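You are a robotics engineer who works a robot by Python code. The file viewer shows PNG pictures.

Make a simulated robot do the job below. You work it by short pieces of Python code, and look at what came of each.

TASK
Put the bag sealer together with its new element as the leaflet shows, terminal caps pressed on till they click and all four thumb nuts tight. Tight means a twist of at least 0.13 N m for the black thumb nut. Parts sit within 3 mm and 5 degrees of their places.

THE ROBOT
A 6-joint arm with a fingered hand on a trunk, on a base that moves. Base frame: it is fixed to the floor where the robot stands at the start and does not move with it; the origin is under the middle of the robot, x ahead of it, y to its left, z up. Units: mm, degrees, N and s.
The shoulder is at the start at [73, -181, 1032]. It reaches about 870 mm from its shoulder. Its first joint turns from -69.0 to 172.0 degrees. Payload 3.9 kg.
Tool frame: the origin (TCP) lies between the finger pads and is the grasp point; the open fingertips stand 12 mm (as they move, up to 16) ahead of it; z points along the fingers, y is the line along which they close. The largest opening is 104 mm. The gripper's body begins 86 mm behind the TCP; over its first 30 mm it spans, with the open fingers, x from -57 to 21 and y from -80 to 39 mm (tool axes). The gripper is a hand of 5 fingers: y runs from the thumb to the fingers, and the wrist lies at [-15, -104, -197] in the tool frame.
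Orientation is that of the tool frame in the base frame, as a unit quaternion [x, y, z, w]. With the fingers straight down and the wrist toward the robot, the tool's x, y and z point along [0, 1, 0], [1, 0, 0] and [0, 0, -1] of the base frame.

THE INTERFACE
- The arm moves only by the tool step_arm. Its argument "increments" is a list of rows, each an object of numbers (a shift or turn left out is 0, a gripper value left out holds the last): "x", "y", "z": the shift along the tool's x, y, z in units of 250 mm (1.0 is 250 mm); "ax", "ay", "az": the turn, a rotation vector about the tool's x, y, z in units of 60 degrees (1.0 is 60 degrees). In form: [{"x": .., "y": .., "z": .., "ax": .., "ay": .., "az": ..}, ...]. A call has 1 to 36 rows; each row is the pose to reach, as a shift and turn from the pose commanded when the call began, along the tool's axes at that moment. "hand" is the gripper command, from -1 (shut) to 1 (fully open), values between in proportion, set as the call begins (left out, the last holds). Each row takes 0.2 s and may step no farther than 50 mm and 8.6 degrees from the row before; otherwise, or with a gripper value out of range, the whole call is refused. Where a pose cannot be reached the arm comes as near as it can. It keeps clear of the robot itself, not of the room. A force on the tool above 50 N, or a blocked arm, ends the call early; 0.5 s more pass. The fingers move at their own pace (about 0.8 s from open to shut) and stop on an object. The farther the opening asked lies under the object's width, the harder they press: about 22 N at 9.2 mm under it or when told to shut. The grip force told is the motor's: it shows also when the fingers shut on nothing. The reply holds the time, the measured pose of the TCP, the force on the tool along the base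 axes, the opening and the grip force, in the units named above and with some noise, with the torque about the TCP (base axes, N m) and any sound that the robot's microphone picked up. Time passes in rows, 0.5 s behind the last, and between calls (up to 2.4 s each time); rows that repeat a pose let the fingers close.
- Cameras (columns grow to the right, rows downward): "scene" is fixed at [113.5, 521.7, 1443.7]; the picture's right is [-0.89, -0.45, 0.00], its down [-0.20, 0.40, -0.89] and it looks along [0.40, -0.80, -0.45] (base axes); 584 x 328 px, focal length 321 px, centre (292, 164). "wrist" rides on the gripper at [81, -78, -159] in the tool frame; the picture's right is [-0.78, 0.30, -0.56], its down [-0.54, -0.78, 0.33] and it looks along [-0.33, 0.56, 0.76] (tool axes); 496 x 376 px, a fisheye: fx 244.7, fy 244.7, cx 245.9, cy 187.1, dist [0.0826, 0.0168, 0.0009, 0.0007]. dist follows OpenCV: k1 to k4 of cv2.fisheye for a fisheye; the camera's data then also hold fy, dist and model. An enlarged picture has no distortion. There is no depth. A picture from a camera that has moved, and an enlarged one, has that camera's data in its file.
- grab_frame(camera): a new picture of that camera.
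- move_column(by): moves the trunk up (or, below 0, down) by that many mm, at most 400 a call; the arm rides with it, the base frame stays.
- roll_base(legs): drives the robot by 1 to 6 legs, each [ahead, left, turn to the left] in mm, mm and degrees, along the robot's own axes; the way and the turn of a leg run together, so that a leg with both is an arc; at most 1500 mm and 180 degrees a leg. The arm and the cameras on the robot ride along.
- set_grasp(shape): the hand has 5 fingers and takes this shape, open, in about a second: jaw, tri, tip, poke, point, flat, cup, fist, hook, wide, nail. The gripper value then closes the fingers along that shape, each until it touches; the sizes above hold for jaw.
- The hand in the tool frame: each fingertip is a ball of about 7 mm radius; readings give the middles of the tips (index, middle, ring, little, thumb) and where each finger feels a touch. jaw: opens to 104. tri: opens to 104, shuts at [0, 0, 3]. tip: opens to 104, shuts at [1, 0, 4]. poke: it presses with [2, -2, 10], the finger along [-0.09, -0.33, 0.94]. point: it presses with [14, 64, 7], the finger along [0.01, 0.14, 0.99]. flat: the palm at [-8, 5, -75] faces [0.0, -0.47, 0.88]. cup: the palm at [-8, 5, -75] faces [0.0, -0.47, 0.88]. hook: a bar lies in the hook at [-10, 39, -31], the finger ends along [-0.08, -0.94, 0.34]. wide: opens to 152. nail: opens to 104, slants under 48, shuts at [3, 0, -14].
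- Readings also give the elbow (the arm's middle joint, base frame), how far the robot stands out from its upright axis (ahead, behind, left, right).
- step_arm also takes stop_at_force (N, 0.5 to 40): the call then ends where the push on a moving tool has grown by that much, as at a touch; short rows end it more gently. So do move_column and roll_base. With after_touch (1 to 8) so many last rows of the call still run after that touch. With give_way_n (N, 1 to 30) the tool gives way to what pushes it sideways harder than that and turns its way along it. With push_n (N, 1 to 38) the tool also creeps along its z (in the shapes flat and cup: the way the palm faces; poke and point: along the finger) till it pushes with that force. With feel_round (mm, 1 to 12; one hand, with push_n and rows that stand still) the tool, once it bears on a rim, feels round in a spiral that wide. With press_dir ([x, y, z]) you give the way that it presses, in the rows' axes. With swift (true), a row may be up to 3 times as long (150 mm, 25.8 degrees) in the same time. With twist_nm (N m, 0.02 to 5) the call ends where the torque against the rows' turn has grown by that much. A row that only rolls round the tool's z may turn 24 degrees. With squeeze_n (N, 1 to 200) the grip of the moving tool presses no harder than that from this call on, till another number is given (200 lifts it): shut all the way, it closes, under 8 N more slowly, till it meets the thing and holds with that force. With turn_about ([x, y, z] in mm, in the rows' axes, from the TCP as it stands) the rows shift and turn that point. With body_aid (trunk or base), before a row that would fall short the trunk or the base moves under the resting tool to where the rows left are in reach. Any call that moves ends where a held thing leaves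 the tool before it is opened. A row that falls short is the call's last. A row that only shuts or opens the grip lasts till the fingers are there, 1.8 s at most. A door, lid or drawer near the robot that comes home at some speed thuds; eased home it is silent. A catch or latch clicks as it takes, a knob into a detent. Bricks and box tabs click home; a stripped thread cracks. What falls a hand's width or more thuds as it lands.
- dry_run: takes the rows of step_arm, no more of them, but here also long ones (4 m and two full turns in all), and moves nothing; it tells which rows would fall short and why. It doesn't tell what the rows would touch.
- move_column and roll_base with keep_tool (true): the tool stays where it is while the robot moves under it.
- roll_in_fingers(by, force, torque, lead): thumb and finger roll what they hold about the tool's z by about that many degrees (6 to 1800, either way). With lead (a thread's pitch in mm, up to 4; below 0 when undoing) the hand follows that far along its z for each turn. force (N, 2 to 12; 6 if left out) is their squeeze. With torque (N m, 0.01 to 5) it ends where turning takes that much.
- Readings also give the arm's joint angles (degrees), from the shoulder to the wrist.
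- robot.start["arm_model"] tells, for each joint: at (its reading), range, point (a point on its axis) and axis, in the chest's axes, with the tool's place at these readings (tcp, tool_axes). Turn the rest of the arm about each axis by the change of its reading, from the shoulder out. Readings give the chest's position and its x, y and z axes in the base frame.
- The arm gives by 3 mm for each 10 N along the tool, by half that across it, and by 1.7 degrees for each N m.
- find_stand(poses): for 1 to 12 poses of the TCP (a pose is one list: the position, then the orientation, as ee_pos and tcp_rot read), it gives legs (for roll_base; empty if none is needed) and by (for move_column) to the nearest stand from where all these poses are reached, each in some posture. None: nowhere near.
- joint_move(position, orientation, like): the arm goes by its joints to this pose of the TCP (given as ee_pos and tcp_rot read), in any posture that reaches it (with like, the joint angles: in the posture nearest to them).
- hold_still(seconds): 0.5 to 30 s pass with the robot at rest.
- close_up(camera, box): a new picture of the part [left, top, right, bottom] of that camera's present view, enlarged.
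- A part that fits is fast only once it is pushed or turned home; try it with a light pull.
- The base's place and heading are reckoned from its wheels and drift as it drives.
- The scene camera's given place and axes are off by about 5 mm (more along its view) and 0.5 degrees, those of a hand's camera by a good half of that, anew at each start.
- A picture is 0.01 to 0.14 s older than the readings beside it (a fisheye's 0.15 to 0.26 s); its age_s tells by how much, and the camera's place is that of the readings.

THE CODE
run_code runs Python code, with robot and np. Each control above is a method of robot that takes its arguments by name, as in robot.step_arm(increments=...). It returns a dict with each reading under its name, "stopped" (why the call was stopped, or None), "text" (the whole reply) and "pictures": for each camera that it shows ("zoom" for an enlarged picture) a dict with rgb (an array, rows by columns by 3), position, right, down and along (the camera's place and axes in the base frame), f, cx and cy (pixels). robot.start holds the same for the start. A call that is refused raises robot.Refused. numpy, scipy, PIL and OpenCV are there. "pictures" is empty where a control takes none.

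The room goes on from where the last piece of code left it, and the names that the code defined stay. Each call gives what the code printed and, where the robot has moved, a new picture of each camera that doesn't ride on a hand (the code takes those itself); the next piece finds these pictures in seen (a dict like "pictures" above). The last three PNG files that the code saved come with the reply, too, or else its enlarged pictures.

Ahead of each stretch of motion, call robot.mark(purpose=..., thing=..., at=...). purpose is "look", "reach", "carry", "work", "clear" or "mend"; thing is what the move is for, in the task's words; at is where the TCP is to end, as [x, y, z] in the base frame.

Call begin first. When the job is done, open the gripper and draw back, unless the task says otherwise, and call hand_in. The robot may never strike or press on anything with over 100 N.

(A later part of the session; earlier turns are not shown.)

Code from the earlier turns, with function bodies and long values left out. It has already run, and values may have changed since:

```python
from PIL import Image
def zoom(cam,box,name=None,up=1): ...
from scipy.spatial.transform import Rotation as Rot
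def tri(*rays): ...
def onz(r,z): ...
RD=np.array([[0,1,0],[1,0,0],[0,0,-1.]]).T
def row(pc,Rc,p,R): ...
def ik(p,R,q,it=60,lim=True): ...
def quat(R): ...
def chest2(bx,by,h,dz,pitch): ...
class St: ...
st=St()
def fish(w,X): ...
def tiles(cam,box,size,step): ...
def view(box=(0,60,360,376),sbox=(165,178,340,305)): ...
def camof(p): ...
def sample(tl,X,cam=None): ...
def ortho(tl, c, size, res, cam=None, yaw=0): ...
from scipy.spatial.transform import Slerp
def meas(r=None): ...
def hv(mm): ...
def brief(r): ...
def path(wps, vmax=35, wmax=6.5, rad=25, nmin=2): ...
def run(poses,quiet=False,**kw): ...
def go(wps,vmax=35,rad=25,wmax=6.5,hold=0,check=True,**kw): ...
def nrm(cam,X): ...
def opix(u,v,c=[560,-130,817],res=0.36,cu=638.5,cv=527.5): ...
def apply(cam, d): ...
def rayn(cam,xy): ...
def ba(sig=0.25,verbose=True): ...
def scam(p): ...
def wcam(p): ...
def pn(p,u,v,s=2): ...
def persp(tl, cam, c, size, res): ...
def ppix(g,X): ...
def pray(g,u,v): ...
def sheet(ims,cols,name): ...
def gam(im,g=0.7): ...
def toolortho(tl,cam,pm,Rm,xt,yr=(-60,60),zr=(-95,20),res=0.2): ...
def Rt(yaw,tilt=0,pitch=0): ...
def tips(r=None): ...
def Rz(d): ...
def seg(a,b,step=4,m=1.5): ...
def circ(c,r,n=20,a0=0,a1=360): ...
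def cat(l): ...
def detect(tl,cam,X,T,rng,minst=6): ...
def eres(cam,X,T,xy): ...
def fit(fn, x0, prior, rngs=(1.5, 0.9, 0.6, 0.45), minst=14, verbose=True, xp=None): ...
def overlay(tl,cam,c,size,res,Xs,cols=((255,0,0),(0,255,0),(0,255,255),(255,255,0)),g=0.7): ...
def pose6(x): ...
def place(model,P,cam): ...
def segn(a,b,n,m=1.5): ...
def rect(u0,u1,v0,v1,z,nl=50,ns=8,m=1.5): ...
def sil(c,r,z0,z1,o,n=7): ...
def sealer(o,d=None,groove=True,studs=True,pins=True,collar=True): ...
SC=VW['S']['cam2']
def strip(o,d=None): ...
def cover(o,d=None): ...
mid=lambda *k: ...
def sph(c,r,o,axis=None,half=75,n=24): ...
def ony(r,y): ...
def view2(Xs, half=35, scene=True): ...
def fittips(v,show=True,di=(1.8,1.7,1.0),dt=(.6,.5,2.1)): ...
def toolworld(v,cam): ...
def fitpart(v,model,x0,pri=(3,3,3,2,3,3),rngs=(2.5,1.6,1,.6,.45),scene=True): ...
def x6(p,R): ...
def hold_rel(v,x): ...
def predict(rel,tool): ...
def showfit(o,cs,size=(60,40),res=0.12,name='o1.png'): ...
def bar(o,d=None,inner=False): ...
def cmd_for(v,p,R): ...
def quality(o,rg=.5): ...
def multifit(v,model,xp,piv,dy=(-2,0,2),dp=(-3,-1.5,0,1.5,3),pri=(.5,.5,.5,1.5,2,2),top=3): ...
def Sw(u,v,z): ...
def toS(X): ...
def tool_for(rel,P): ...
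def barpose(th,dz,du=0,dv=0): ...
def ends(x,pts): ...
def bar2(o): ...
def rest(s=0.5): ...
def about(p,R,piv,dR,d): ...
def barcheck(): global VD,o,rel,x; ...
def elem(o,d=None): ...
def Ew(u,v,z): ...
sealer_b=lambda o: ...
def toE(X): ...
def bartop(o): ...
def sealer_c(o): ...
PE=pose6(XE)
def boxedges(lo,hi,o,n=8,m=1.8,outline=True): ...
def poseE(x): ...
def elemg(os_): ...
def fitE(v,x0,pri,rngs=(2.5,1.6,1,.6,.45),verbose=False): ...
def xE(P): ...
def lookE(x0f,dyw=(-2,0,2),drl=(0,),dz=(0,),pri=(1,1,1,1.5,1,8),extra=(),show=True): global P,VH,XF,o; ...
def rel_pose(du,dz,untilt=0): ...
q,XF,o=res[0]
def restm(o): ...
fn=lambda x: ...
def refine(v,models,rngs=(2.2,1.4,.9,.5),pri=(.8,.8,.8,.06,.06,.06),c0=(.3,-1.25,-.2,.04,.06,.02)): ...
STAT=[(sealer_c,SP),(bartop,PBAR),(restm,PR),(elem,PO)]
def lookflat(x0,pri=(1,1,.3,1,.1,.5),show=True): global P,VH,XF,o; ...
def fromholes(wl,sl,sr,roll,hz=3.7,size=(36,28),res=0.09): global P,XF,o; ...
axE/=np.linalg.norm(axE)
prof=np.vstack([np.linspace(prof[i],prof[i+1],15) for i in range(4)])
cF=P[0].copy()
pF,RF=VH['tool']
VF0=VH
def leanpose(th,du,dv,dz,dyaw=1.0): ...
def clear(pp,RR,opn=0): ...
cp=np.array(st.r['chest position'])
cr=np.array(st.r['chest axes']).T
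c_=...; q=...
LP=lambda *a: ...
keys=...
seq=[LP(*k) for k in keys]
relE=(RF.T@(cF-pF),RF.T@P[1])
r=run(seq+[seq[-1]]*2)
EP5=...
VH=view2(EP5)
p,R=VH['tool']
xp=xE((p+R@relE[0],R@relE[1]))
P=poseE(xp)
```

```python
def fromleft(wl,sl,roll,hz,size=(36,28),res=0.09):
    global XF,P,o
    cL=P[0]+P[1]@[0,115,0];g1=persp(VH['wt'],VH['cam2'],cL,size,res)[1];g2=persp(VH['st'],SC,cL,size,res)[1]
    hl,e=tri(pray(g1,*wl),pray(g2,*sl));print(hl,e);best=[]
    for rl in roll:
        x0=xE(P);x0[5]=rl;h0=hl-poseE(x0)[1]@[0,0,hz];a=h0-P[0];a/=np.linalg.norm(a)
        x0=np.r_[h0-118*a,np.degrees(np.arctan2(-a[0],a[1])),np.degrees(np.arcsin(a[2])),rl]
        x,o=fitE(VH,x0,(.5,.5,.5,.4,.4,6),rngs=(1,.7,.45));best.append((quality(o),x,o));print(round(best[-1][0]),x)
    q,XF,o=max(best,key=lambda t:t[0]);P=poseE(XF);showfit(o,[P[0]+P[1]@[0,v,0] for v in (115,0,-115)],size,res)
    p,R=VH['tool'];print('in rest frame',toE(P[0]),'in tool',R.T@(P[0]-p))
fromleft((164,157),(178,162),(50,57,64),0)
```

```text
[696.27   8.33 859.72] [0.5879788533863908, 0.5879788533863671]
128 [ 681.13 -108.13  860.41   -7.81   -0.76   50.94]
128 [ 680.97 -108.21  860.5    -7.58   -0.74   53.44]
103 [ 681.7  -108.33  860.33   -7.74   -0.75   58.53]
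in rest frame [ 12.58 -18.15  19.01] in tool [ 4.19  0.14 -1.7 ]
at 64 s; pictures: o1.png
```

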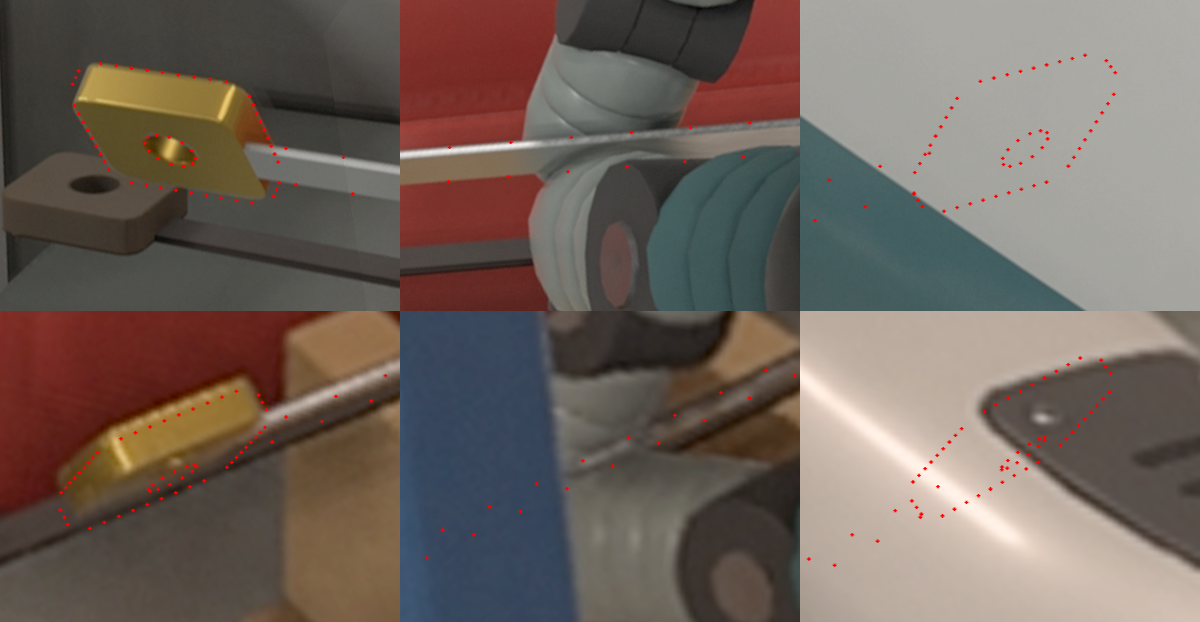

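```python
r=run([(st.p,st.R)]*8,hand=hv(4.6));print(r['fingertips'])
VH=view2(EP5);refine(VH,STAT);Pq=P
def showE(Pq,size=(36,28),res=0.09): sheet([gam(persp(tl,cam,Pq[0]+Pq[1]@[0,v,0],size,res)[0]) for tl,cam in((VH['wt'],VH['cam2']),(VH['st'],SC)) for v in(115,0,-115)],3,'o1.png')
showE(P,(52,40),0.13)
```

```text
t 65.8 pos [679.9, -110.5, 857.1] F [0.6, 0.2, 0.4] T [0.04, 0.0, 0.03] w 4.9 g 0.0 stop None
    ['mean force: [0.1, 0.27, -0.2]', "joints allow a turn about the tool's z of: [10.0, -20.0]"]
[[2.1, 5.6, 2.4], [-9.1, -3.4, -55.0], [-24.9, -6.3, -61.7], [-36.1, -7.0, -66.9], [-0.4, -8.3, 1.6]]
cam 191 [-1.92, -0.64, 1.65, 0.24, 0.07, -0.13] tool [ 682.   -111.63  857.99] meas [ 679.9 -110.5  857.1] cmd [ 680.15 -111.55  858.78]
at 66 s; pictures: scene, o1.png
```

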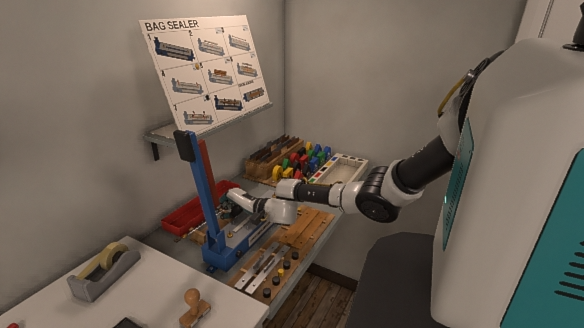

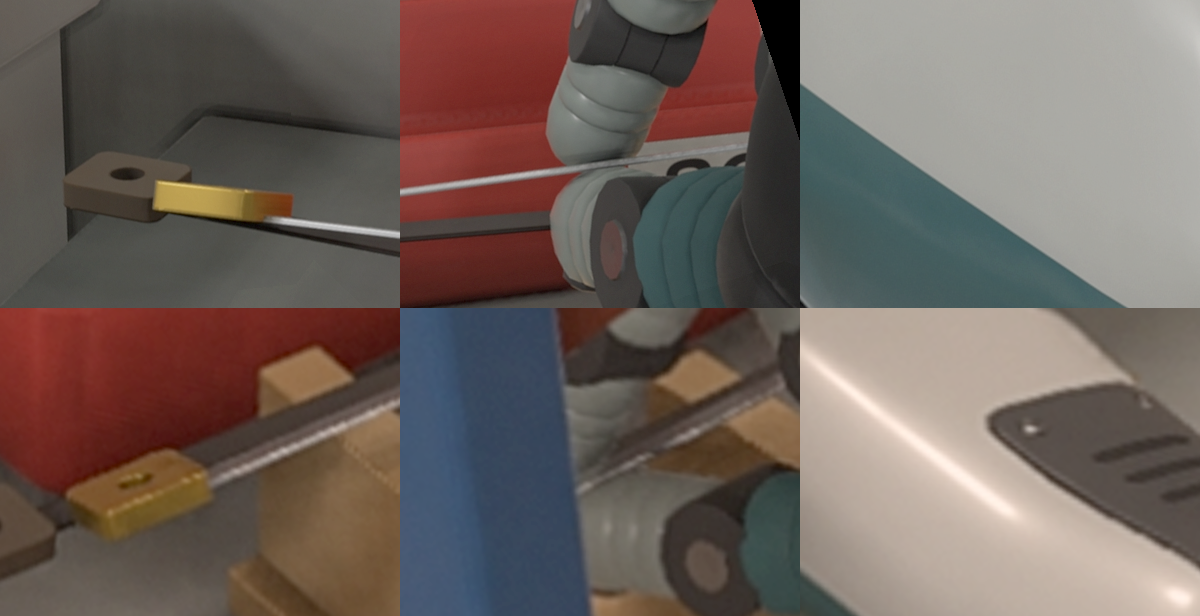

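```python
keys=[(48.8,14.2),(47.6,12.8),(46.5,11.5),(45.5,10.3),(44.5,9.2),(43.5,8.1),(42.4,7),(41.2,5.8),(39.8,4.3),(38,2.6),(36,0.6),(34,-1.4),(32,-3.2),(30,-4.6),(28,-5.5)]
seq=[LP(th,11-(50-th)*0.05,-18,dz) for th,dz in keys];print(robot.dry_run(increments=[row(st.p,st.R,*c) for c in seq])['text'].split('\n')[0])
r=run(seq+[seq[-1]]*2);print(r['fingertips'],r['joint angles'])
EP5=[Ew(10,v,2) for v in (100,60,20,-18,-136)]+[Ew(33,118,3),Ew(33,60,0),Ew(-10,60,0),Sw(0,118,5),Sw(26,70,5),Sw(30,150,0),Sw(35,110,0)]
VH=view2(EP5);refine(VH,STAT);P=poseE([*Ew(10,-18,0),-7.8,0,0]);showE(P,(52,40),0.13)
```

```text
every row is in reach
t 69.7 pos [678.2, -111.1, 835.1] F [0.0, -0.6, 0.1] T [0.0, 0.0, 0.02] w 2.7 g 0.0 stop None
    ['mean force: [-0.15, 0.16, -0.27]', "joints allow a turn about the tool's z of: [0.0, 0.0]"]
[[0.3, 8.8, 3.5], [-8.8, -3.8, -49.7], [-24.9, -6.8, -56.3], [-37.2, -8.0, -62.9], [0.8, -9.6, 2.9]] [26.5, 16.4, 0.0, 53.6, 39.3, -21.6, -4.5]
cam 200 [-0.91, -0.4, 1.13, -0.02, 0.07, 0.02] tool [ 679.72 -111.56  836.74] meas [ 678.2 -111.1  835.1] cmd [ 678.08 -111.29  837.35]
at 70 s; pictures: scene, o1.png
```

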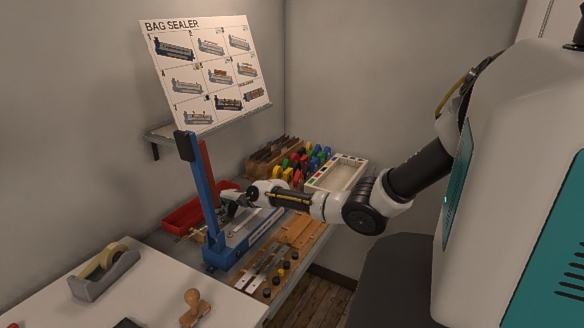

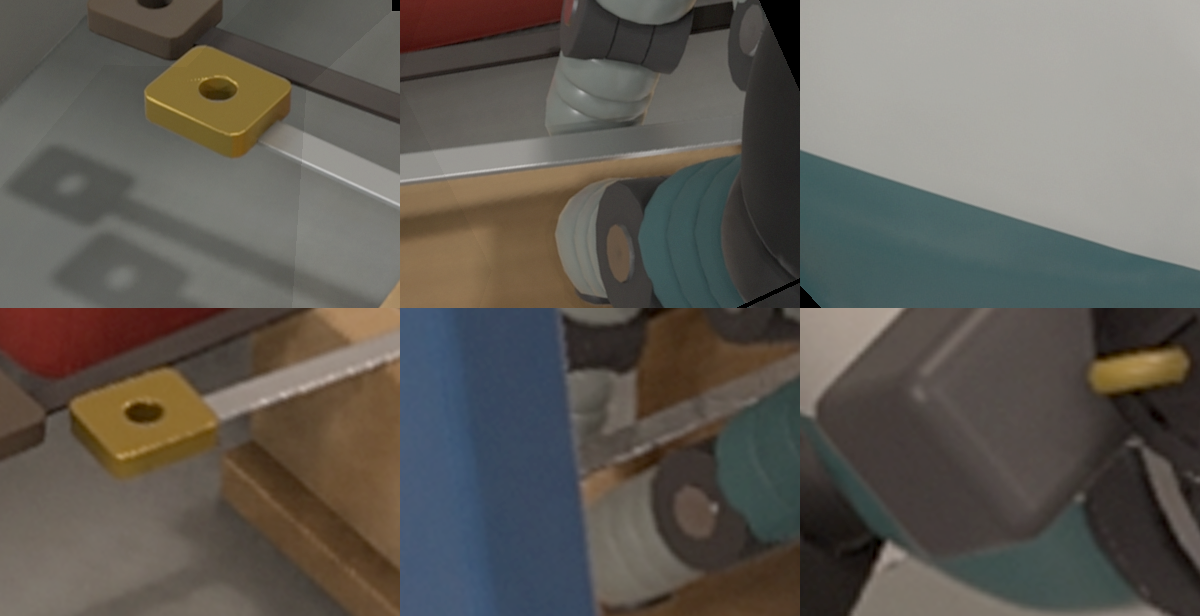

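```python
res=[]
for yw in (-12.5,-11.5,-10.5):
    for du in (10,12):
        x,o=fitE(VH,[*Ew(du,-18,0),yw,0,0],(1,1,.2,1,.1,.5));res.append((quality(o),x,o))
res.sort(key=lambda t:-t[0])
for q,x,o in res[:3]:print(round(q),x)
q,XF,o=res[0];P=poseE(XF);showfit(o,[P[0]+P[1]@[0,v,0] for v in (115,0)],(36,28),0.09)
p,R=VH['tool'];ft=np.array(st.r['fingertips']);print(toE(P[0]),'in tool',R.T@(P[0]-p),'index',toE(p+R@(ft[0]+[1.2,1.5,-1.1])),'thumb',toE(p+R@(ft[4]+[.5,1.2,0])),x6(p,R@RD.T))
eR=P[0]+P[1]@[0,-118,1.8];print(eR,toE(eR),toS(eR))
```

```text
162 [ 679.7  -107.86  841.6   -11.55   -0.07    0.06]
162 [ 679.68 -107.86  841.62  -11.56   -0.08    0.06]
162 [ 679.69 -107.86  841.62  -11.55   -0.08    0.06]
[ 11.2  -17.95   0.12] in tool [ 5.13  0.8  -3.23] index [ 22.1  -20.91  -2.59] thumb [  5.05 -18.27  -9.83] [ 679.72 -111.56  836.74  -16.07   21.71  -21.08]
[ 656.08 -223.47  843.55] [   2.47 -135.63    2.  ] [ 78.85 -57.38 -12.54]
at 70 s; pictures: o1.png
```

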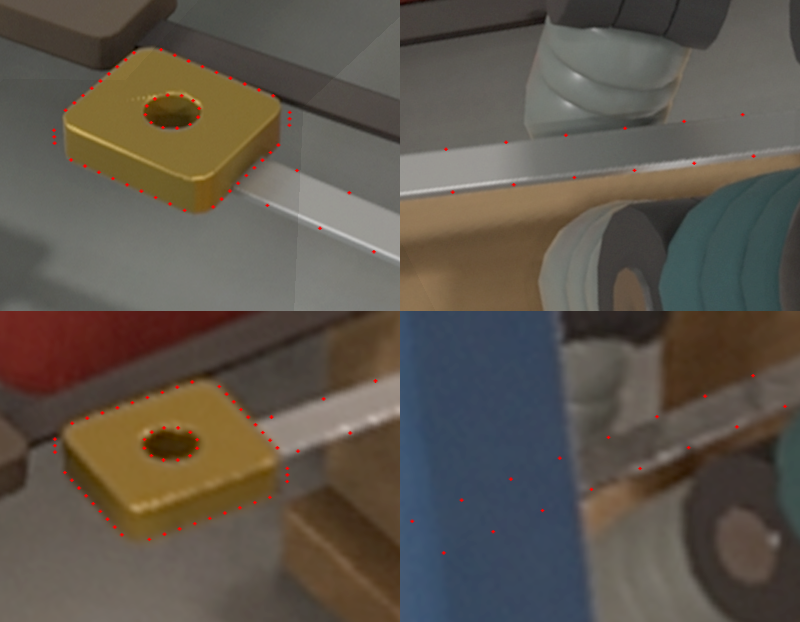

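```python
p0_,R0_=st.p.copy(),st.R.copy()
r=run([(p0_+PE[1]@[du,0,dz],R0_) for du,dz in [(-2,.4),(-3.3,.8),(-3.6,1.5),(-3.7,3),(-3.8,6),(-3.8,11),(-3.8,18),(-3.8,25)]],hand=hv(10.5))
PIN=np.array([1.8,0.5,3.0]);Rg=Rt(-15.3,-1.5,0)
tp=eR-[0,0,0.1]-Rg@PIN;p_,R_=cmd_for(VH,tp,Rg);p_=tp-[1.6,0.2,-0.2]
robot.mark(purpose='reach',thing='new element',at=tp.round().tolist())
Rm=Slerp([0,1],Rot.from_matrix([st.R,R_]))
r=go([(st.p+[-3,-25,14],Rm(.25).as_matrix()),(p_+[0,5,32],R_),(p_+[0,0,15],R_)],vmax=22,rad=14,hold=3,hand=hv(21));print(r['fingertips'],r['joint angles'])
def Pw(u,v,z): return P[0]+P[1]@np.array([u,v,z],float)
EP6=[Pw(0,v,2) for v in (118,70,20,-30,-80,-118)]+[Ew(33,118,3),Ew(33,60,0),Ew(33,-60,0),Ew(33,-118,0),Sw(0,118,5),Sw(26,70,5),Sw(-26,70,5),Sw(20,20,0),Sw(20,-30,0),Sw(26,-70,0),Sw(-26,-70,0),Sw(0,-118,0)]
def lookflat(x0,pts,pri=(1,1,.2,1,.1,.5),vs=(115,0,-115)):
    global VH,XF,P,o
    VH=view2(pts);refine(VH,STAT)
    XF,o=fitE(VH,x0,pri);P=poseE(XF);print(round(quality(o)),XF)
    showfit(o,[P[0]+P[1]@[0,v,0] for v in vs],(44,34),0.11)
    p,R=VH['tool'];ft=np.array(st.r['fingertips']);f=lambda X:P[1].T@(X-P[0])-[0,-118,0]
    print('pinch',f(p+R@PIN),'index',f(p+R@(ft[0]+[1.2,1.5,-1.1])),'thumb',f(p+R@(ft[4]+[.5,1.2,0])))
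lookflat(XF,EP6)
```

```text
t 72.5 pos [675.7, -111.5, 860.4] F [0.5, 0.6, 0.1] T [-0.01, 0.03, 0.0] w 7.5 g 0.1 stop None
    ["joints allow a turn about the tool's z of: [100.0, -40.0]"]
t 75.0 pos [654.2, -224.6, 862.0] F [-0.7, -0.2, -0.2] T [0.0, 0.0, 0.01] w 17.5 g 0.1 stop None
    ['mean force: [-0.13, -0.15, -0.35]', "joints allow a turn about the tool's z of: [40.0, -20.0]"]
[[0.7, 16.7, 3.8], [-9.1, -3.6, -46.5], [-25.8, -6.5, -54.8], [-36.8, -8.2, -61.7], [-0.5, -18.6, 2.6]] [42.7, 20.9, 0.0, 37.7, 12.9, -46.9, 3.5]
cam 262 [1.13, -0.59, -1.46, 0.02, 0.03, 0.04] tool [ 656.   -225.14  862.36] meas [ 654.2 -224.6  862. ] cmd [ 653.6  -225.3   861.66]
238 [ 679.68 -107.78  841.6   -11.49    0.02   -0.  ]
pinch [ 0.73  0.03 17.77] index [18.39 -1.12 17.67] thumb [-17.24  -0.5   18.59]
at 75 s; pictures: scene, o1.png
```

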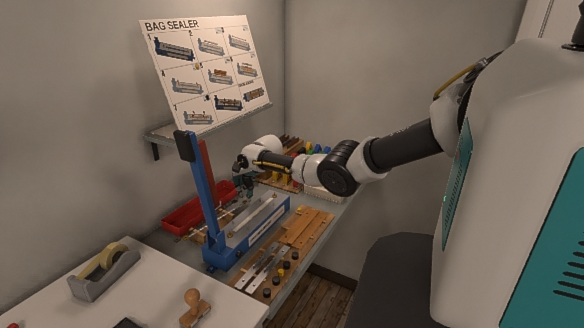

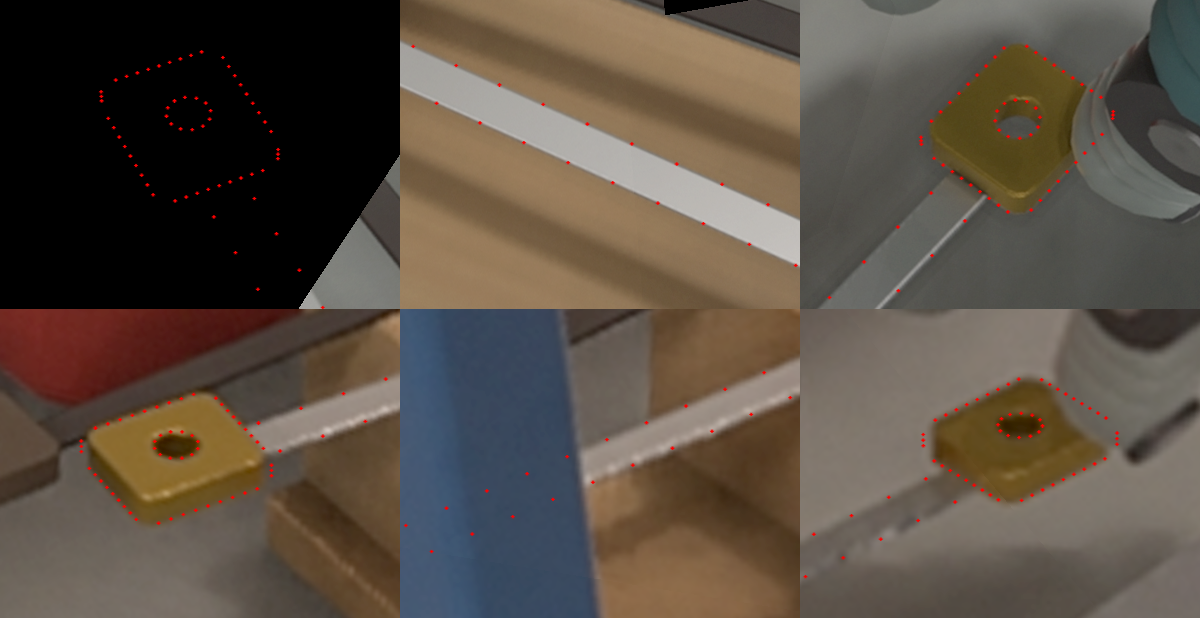

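```python
r=go([(st.p+P[1]@[-0.7,0,-15.9],st.R)],vmax=6,hold=3,check=False);print(r['fingertips'])
lookflat(XF,EP6,vs=(-115,))
```

```text
t 77.1 pos [653.0, -225.7, 845.1] F [0.2, -0.5, -0.3] T [0.02, -0.02, -0.02] w 17.5 g 0.1 stop None
    ['mean force: [0.03, 0.2, 0.1]', "joints allow a turn about the tool's z of: [30.0, -10.0]"]
[[0.7, 16.7, 3.8], [-9.1, -3.6, -46.5], [-25.8, -6.5, -54.8], [-36.8, -8.2, -61.7], [-0.5, -18.6, 2.6]]
cam 233 [-0.16, -0.03, -1.37, -0.0, 0.02, 0.01] tool [ 654.86 -225.23  845.67] meas [ 653.  -225.7  845.1] cmd [ 652.92 -225.15  845.76]
234 [ 679.62 -107.7   841.66  -11.48    0.03    0.15]
pinch [-0.31 -0.35  1.05] index [17.35 -1.5   1.  ] thumb [-18.28  -0.88   1.82]
at 77 s; pictures: scene, o1.png
```

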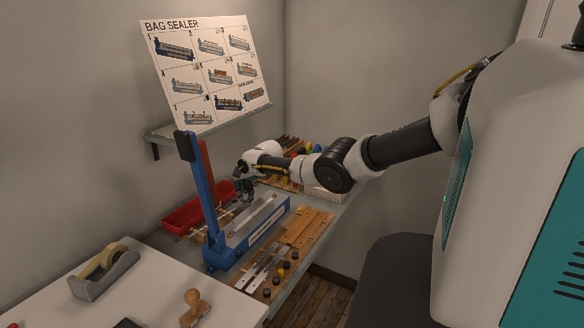

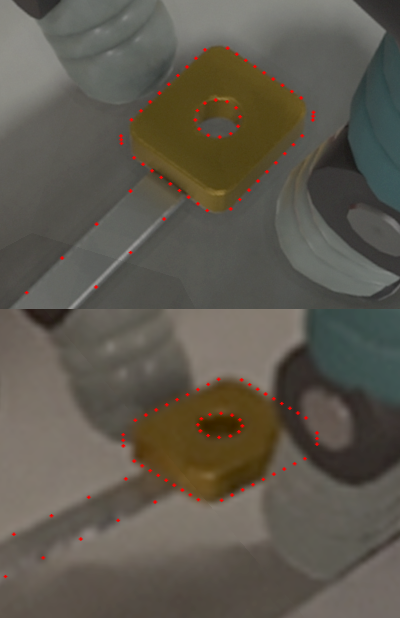

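```python
r=run([(st.p+[0.2,0.3,0.7],st.R)]*3,quiet=True)
r=run([(st.p,st.R)]*6,hand=-1,squeeze_n=7);print(r['fingertips'])
lookflat(XF,EP6,pri=(1,1,1,1.5,.5,5),vs=(115,-115))
```

```text
t 79.6 pos [654.0, -225.7, 845.4] F [-0.3, -0.1, -0.5] T [-0.01, -0.02, 0.01] w 7.8 g 6.8 stop None
    ['mean force: [0.09, 0.02, 0.1]', 'touch: [[-0.2, 6.4, 3.7], -, -, -, [0.0, -8.8, 3.5]]', "joints allow a turn about the tool's z of: [30.0, -10.0]"]
[[0.4, 10.8, 3.9], [-8.5, -3.9, -56.9], [-25.7, -5.7, -63.8], [-36.6, -6.4, -69.1], [-0.7, -12.6, 2.7]]
cam 237 [0.87, -0.99, -0.45, 0.04, -0.01, 0.04] tool [ 654.78 -225.1   847.04] meas [ 654.  -225.7  845.4] cmd [ 653.12 -224.85  846.46]
211 [ 679.62 -107.59  841.9   -12.08   -0.02    1.97]
pinch [ 0.75 -0.35  2.1 ] index [12.52 -1.26  2.42] thumb [-11.25  -1.63   2.29]
at 80 s; pictures: scene, o1.png
```

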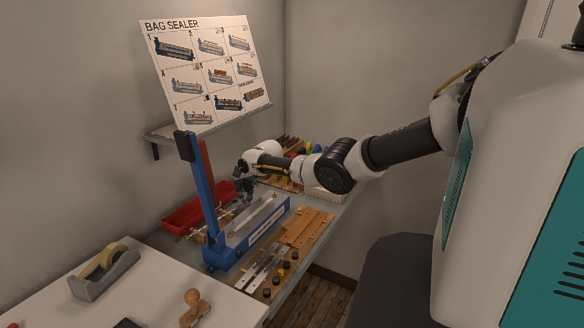

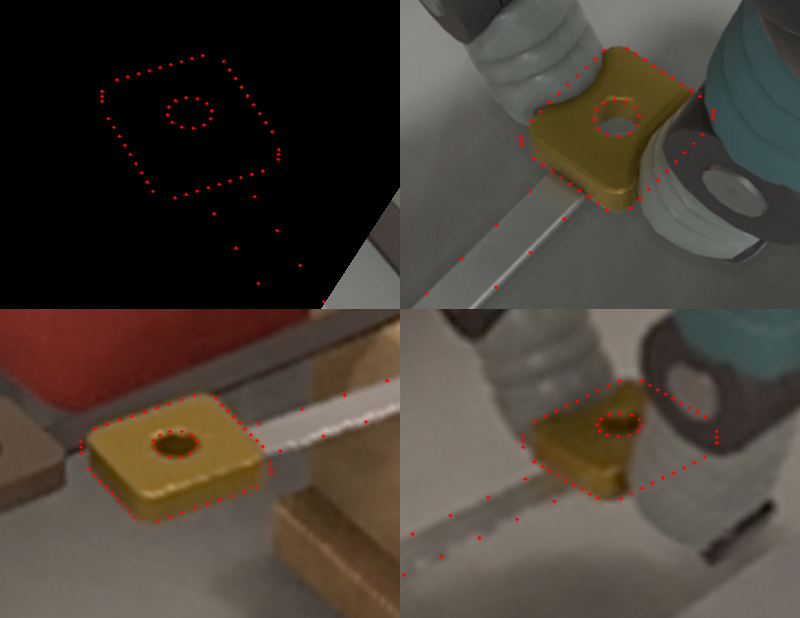

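```python
p,R=VH['tool'];relE=(R.T@(P[0]-p),R.T@P[1]);predE=lambda t:xE((t[0]+t[1]@relE[0],t[1]@relE[1]))
robot.mark(purpose='carry',thing='new element',at=[573,-281,870])
p0_=st.p.copy()
r=run([(p0_+[0,0,dz],st.R) for dz in (0,0,1.5,4,7,9,10,10,10)],hand=-1,squeeze_n=11);print(r['fingertips'])
def lookheld(pts,dp=(0,-1,-2,-3),dyw=(-.7,0,.7),models=None,vs=(115,-115),show=True):
    global VH,XF,P,o,relE
    VH=view2(pts);refine(VH,models or STAT);xp=predE(VH['tool']);print('pred',xp);Pp=poseE(xp);piv=Pp[0]+Pp[1]@[0,-118,2];res=[]
    for a in dyw:
        for b in dp:
            x0=xp.copy();x0[3]+=a;x0[4]+=b;x0[:3]=piv-poseE(x0)[1]@[0,-118,2]
            x,o=fitE(VH,x0,(1.5,.7,1.5,1,1,5),rngs=(2,1.2,.7,.45));res.append((quality(o),x,o))
    res.sort(key=lambda t:-t[0])
    for q,x,o in res[:2]:print(round(q),x)
    q,XF,o=res[0];P=poseE(XF)
    if show:showfit(o,[P[0]+P[1]@[0,v,0] for v in vs],(44,34),0.11)
    p,R=VH['tool'];relE=(R.T@(P[0]-p),R.T@P[1]);print('held eyelet in tool',R.T@(Pw(0,-118,2)-p),'holes',toS(Pw(0,118,0)),toS(Pw(0,-118,0)))
lookheld(EP6)
```

```text
t 81.5 pos [653.0, -225.8, 857.4] F [0.3, -0.6, 0.4] T [0.0, -0.01, 0.03] w 7.9 g 11.1 stop None
    ['mean force: [-0.29, 0.14, -0.11]', 'touch: [[2.0, 7.6, 4.1], -, -, -, [0.9, -7.9, 3.1]]', "joints allow a turn about the tool's z of: [40.0, -20.0]"]
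[[3.3, 10.3, 3.8], [-8.1, -1.7, -58.0], [-25.4, -4.3, -64.5], [-37.1, -4.1, -70.3], [0.8, -14.0, 2.7]]
cam 262 [1.07, -1.42, -0.88, 0.04, -0.04, 0.04] tool [ 654.5  -225.22  856.64] meas [ 653.  -225.8  857.4] cmd [ 653.12 -224.85  856.46]
pred [ 679.41 -107.72  851.55  -12.1    -0.      1.91]
82 [ 677.06 -106.44  845.15  -10.76   -2.96    7.57]
81 [ 677.7  -106.4   847.69  -10.99   -1.74    5.84]
held eyelet in tool [3.19 0.07 3.4 ] holes [110.16 177.28 -17.12] [ 77.81 -56.17  -4.84]
at 82 s; pictures: scene, o1.png
```

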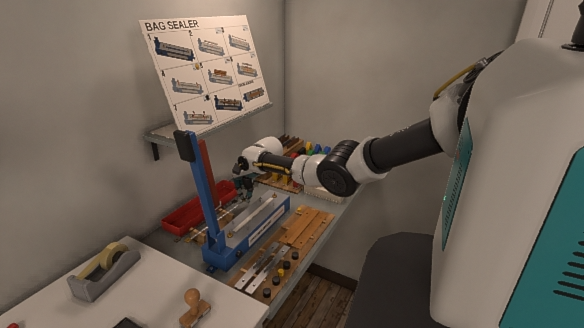

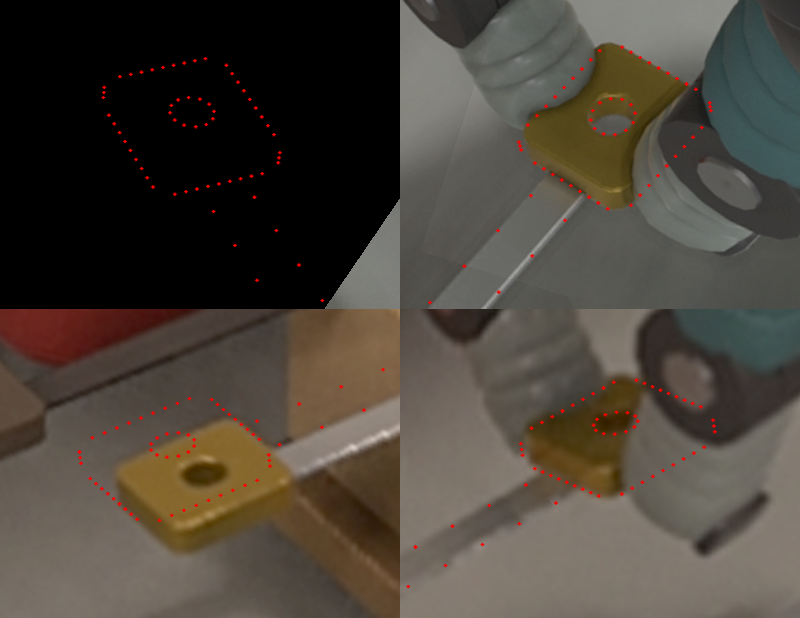

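```python
def fromscene(sl,size=(44,34),res=0.11,vs=(115,-115)):
    # far hole from its scene ray and its distance to the held hole
    global XF,P,o,relE
    g=persp(VH['st'],SC,Pw(0,115,0),size,res)[1];o_,d_=pray(g,*sl);hr=Pw(0,-118,3.7);ts=np.linspace(700,1100,8001);k=np.argmin(np.abs(np.linalg.norm(o_+ts[:,None]*d_-hr,axis=1)-236));hl=o_+ts[k]*d_;a=(hl-hr)/236
    x0=np.r_[0,0,0,np.degrees(np.arctan2(-a[0],a[1])),np.degrees(np.arcsin(a[2])),2];x0[:3]=(hl+hr)/2-poseE(x0)[1]@[0,0,3.7];print('start',x0)
    XF,o=fitE(VH,x0,(1,.7,1,.7,.7,5),rngs=(1.5,1,.7,.45));P=poseE(XF);print(round(quality(o)),XF);showfit(o,[Pw(0,v,0) for v in vs],size,res)
    p,R=VH['tool'];relE=(R.T@(P[0]-p),R.T@P[1]);print('held eyelet in tool',R.T@(Pw(0,-118,2)-p),'holes',toS(Pw(0,118,0)),toS(Pw(0,-118,0)))
fromscene((203,162))
print('at left upright',toE(Pw(0,83,0)))
```

```text
start [ 674.19 -105.91  845.46   -9.16   -2.79    2.  ]
207 [ 673.96 -105.62  845.75   -9.04   -2.84    3.86]
held eyelet in tool [3.47 0.25 3.02] holes [103.52 178.39 -16.25] [ 78.19 -55.95  -4.48]
at left upright [ 7.72 66.41  0.25]
at 82 s; pictures: o1.png
```

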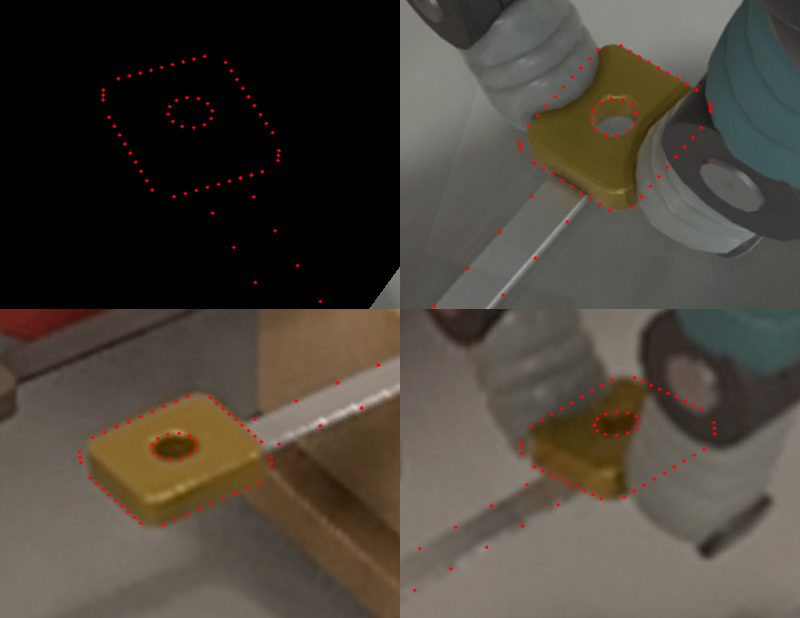

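```python
p,R=VH['tool'];piv=Pw(0,-118,2);axP=P[1][:,0]*[1,1,0];axP/=np.linalg.norm(axP)
c_=cmd_for(VH,*about(p,R,piv,Rot.from_rotvec(np.radians(9)*axP).as_matrix(),np.zeros(3)))
r=go([c_],wmax=2.5,hold=2);print(r['fingertips'],r['joint angles'])
p_,R_=meas();VH=view2([Pw(0,v,2+(v+118)*0.08) for v in (118,70,20,-30,-80,-118)]+EP6[6:]);refine(VH,STAT)
print(predE(VH['tool']))
Image.fromarray(gam(persp(VH['st'],SC,Pw(0,100,15),(90,80),0.12)[0])).save('o1.png')
zoom('scene',[165,195,265,255],'o2.png',2)
```

```text
t 83.2 pos [653.4, -225.8, 855.3] F [-0.2, 0.6, 0.7] T [-0.01, 0.0, 0.02] w 8.3 g 10.8 stop None
    ['mean force: [-0.43, -0.37, -0.43]', 'touch: [[2.1, 6.6, 3.7], -, -, -, [2.0, -7.2, 2.2]]', "joints allow a turn about the tool's z of: [40.0, 0.0]"]
[[2.1, 11.4, 4.1], [-8.1, -1.7, -58.0], [-25.4, -4.3, -64.5], [-37.1, -4.1, -70.3], [2.4, -12.0, 3.0]] [46.6, 23.6, 0.0, 30.3, 27.5, -45.4, -4.2]
cam 266 [0.81, 0.11, -0.7, 0.2, 0.12, 0.04] tool [ 654.89 -224.89  856.53] meas [ 653.4 -225.8  855.3] cmd [ 653.05 -225.28  855.89]
[ 674.24 -105.06  864.79   -8.96    6.18    3.68]
at 83 s; pictures: scene, o1.png, o2.png
```

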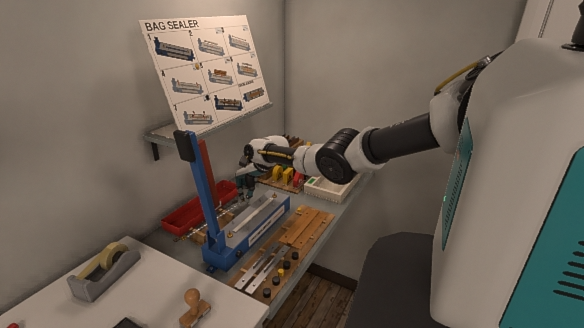

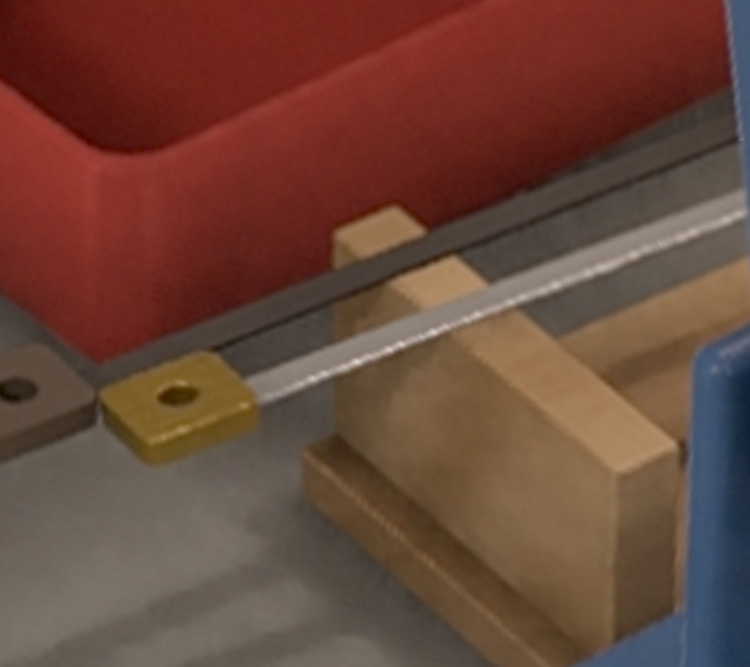

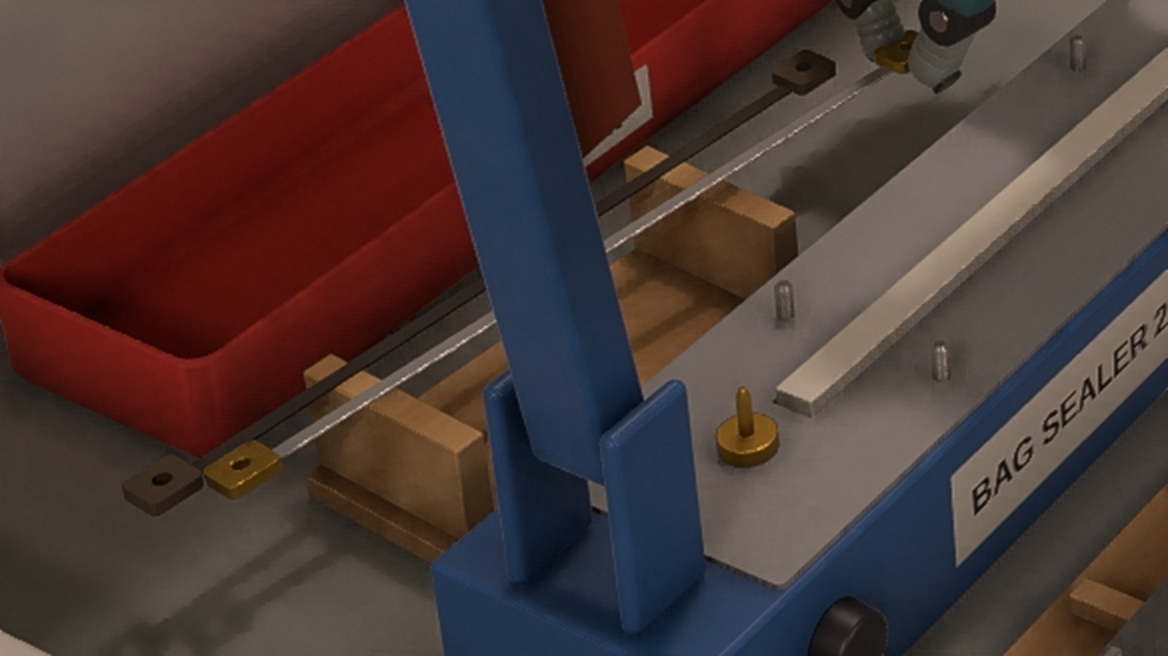

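```python
def fromray(ray_,vs=(115,-115),size=(44,34),res=0.11,xp=None):
    global XF,P,o,relE
    Pp=poseE(predE(VH['tool']));o_,d_=ray_;hr=Pp[0]+Pp[1]@[0,-118,3.7];ts=np.linspace(700,1100,8001);k=np.argmin(np.abs(np.linalg.norm(o_+ts[:,None]*d_-hr,axis=1)-236));hl=o_+ts[k]*d_;a=(hl-hr)/236
    x0=np.r_[0,0,0,np.degrees(np.arctan2(-a[0],a[1])),np.degrees(np.arcsin(a[2])),2];x0[:3]=(hl+hr)/2-poseE(x0)[1]@[0,0,3.7];print('start',x0)
    XF,o=fitE(VH,x0,(1,.7,1,.7,.7,5),rngs=(1.5,1,.7,.45));P=poseE(XF);print(round(quality(o)),XF);showfit(o,[Pw(0,v,0) for v in vs],size,res)
    p,R=VH['tool'];relE=(R.T@(P[0]-p),R.T@P[1]);print('held eyelet in tool',R.T@(Pw(0,-118,2)-p),'holes',toS(Pw(0,118,0)),toS(Pw(0,-118,0)))
g=persp(VH['st'],SC,Pw(0,100,15),(90,80),0.12)[1]
fromray(pray(g,176,394),vs=(115,0,-115));print('at left upright',toE(Pw(0,83,0)))
```

```text
start [ 683.4  -106.97  845.38  -13.46   -3.24    2.  ]
194 [ 682.42 -106.11  845.93  -12.78   -2.76    7.54]
held eyelet in tool [3.69 0.76 3.51] holes [119.63 177.24 -15.97] [ 79.02 -54.95  -4.48]
at left upright [21.59 66.65  0.49]
at 83 s; pictures: o1.png
```

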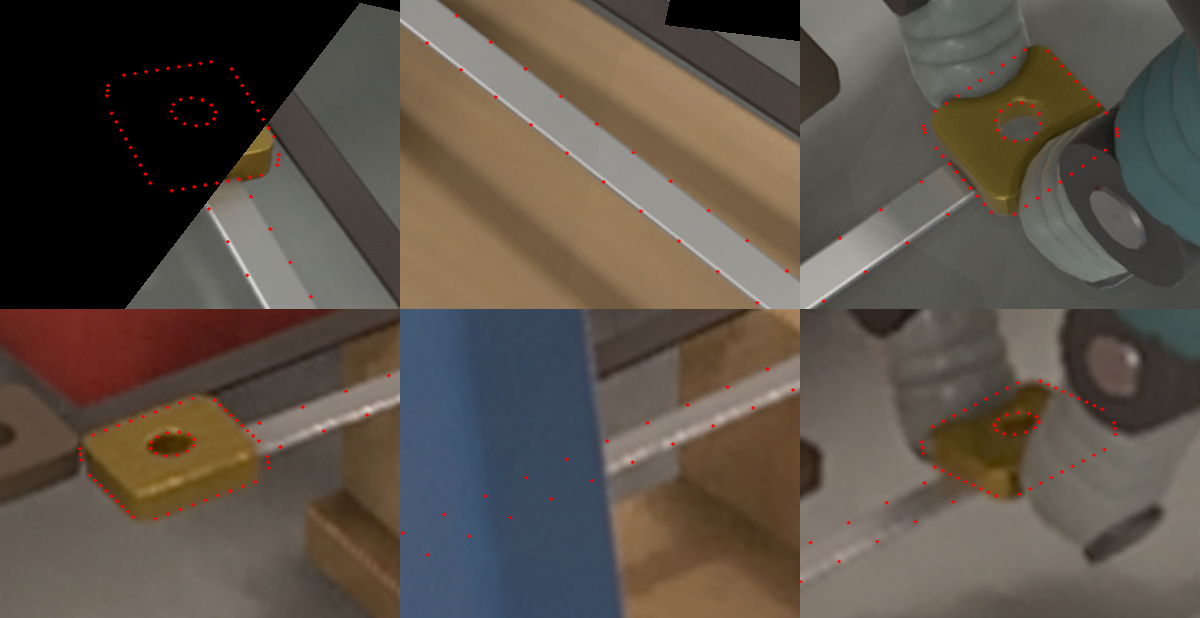

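```python
def held_cmd(hole,yaw,droll=0,v=None):
    # command that puts the held hole (underside) at 'hole' with the element heading 'yaw'
    v=v or VH;p,R=v['tool'];h=Pw(0,-118,0);ax=P[1][:,1]*[1,1,0];ax/=np.linalg.norm(ax)
    dR=Rz(yaw-XF[3])@Rot.from_rotvec(np.radians(droll)*ax).as_matrix()
    return cmd_for(v,*about(p,R,h,dR,np.array(hole,float)-h))
sup=Ew(6,60,0)
def yaw_to(h): return np.degrees(np.arctan2(-(sup[0]-h[0]),sup[1]-h[1]))
W=[[655,-221,870],[645,-215,886],[620,-205,886],[598,-203,882]]
wps=[held_cmd(h,yaw_to(h),-5*k) for h,k in zip(W,(.3,.7,1,1))];print([round(yaw_to(h),1) for h in W])
r=go(wps,vmax=9,wmax=2,rad=10,hold=2,hand=-1,squeeze_n=8);print(r['fingertips'],r['joint angles'])
h=np.array(W[-1],float);dirn=(sup-h)/np.linalg.norm(sup-h)
SP2=[Sw(0,118,5),Sw(26,70,5),Sw(-26,70,5),Sw(20,20,0),Sw(-20,20,0),Sw(20,-30,0),Sw(-20,-30,0),Sw(26,-70,0),Sw(-26,-70,0),Sw(0,-118,0),Sw(-30,-130,0)]
VH=view2([h+dirn*s for s in (0,50,100,150,200,236)]+SP2+[Ew(33,118,3)]);refine(VH,STAT[:3])
gq=persp(VH['st'],SC,h+dirn*215,(90,80),0.12);Image.fromarray(gam(gq[0])).save('o1.png')
zoom('scene',[165,190,285,260],'o2.png',2)
```

```text
[np.float64(-8.8), np.float64(-12.0), np.float64(-20.2), np.float64(-26.5)]
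t 87.0 pos [593.3, -206.5, 885.4] F [-0.5, 0.5, -0.2] T [0.04, -0.01, 0.04] w 7.8 g 7.8 stop None
    ['mean force: [0.01, 0.13, 0.27]', 'touch: [[0.7, 7.4, 4.4], -, -, -, [1.3, -6.7, 3.4]]', "joints allow a turn about the tool's z of: [90.0, -70.0]"]
[[0.8, 11.2, 3.8], [-8.1, -1.7, -58.0], [-25.4, -4.3, -64.5], [-37.1, -4.1, -70.3], [2.0, -13.2, 3.0]] [18.3, 25.1, 0.0, 76.0, 11.8, -56.5, 32.1]
cam 242 [-0.97, -0.07, -0.87, 0.29, 0.05, 0.11] tool [ 594.37 -205.59  886.35] meas [ 593.3 -206.5  885.4] cmd [ 593.46 -206.58  886.21]
at 87 s; pictures: scene, o1.png, o2.png
```

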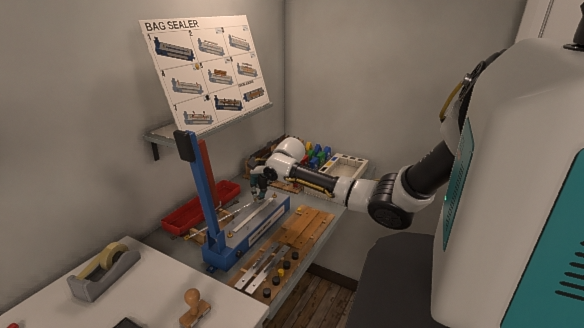

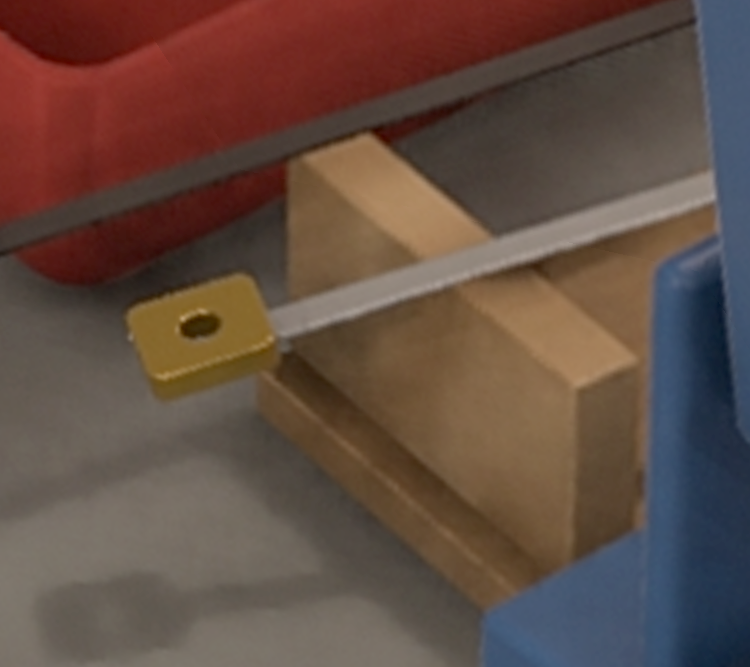

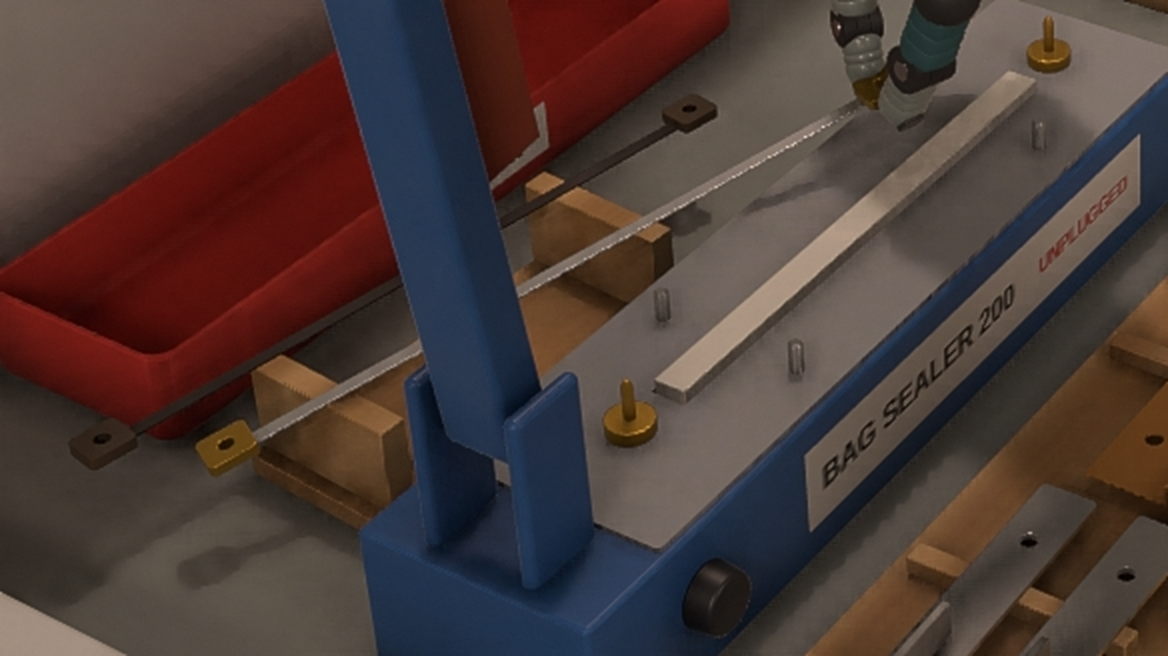

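```python
fromray(pray(gq[1],199,324),vs=(115,0,-115))
Zq=zoom('scene',[165,190,285,260])
hl=onz(rayn(SC,pn(Zq,102,438)),845.3);hr=onz(rayn(SC,pn(Zq,689,108)),845.3);print(toE(hl),toE(hr),np.linalg.norm(hl-hr))
Z2=zoom('scene',[170,215,230,260]);a=hl-hr
vq={'wt':VH['wt'],'cam2':VH['cam2'],'st':VH['st']+[Zq,Z2]}
xo,oo=fitE(vq,np.r_[(hl+hr)/2-[0,0,3.7],np.degrees(np.arctan2(-a[0],a[1])),0,0],(1,1,1,1,1,5));print(quality(oo),xo);Po=poseE(xo);print([toE(Po[0]+Po[1]@[0,v,0]) for v in (60,-60)])
sheet([overlay(tl,cam,Ew(40,v,0),(60,45),0.1,[X]) for tl,cam,X,T in oo for v in (65,-60)],2,'o2.png')
```

```text
start [ 662.59 -111.72  846.9   -35.86  -17.13    2.  ]
121 [ 661.84 -111.68  846.97  -35.57  -16.69   -3.33]
held eyelet in tool [2.56 0.32 4.04] holes [140.   149.67 -43.25] [ 18.12 -40.53  25.07]
[ 50.24 116.77   3.78] [  26.71 -118.17    3.66] 236.1143422198611
183.67826314846914 [708.74 -93.87 841.52 -13.06  -0.03  -1.06]
[array([44.24, 59.31, -0.06]), array([ 32.2 , -60.08,  -0.05])]
at 87 s; pictures: o1.png, o2.png
```

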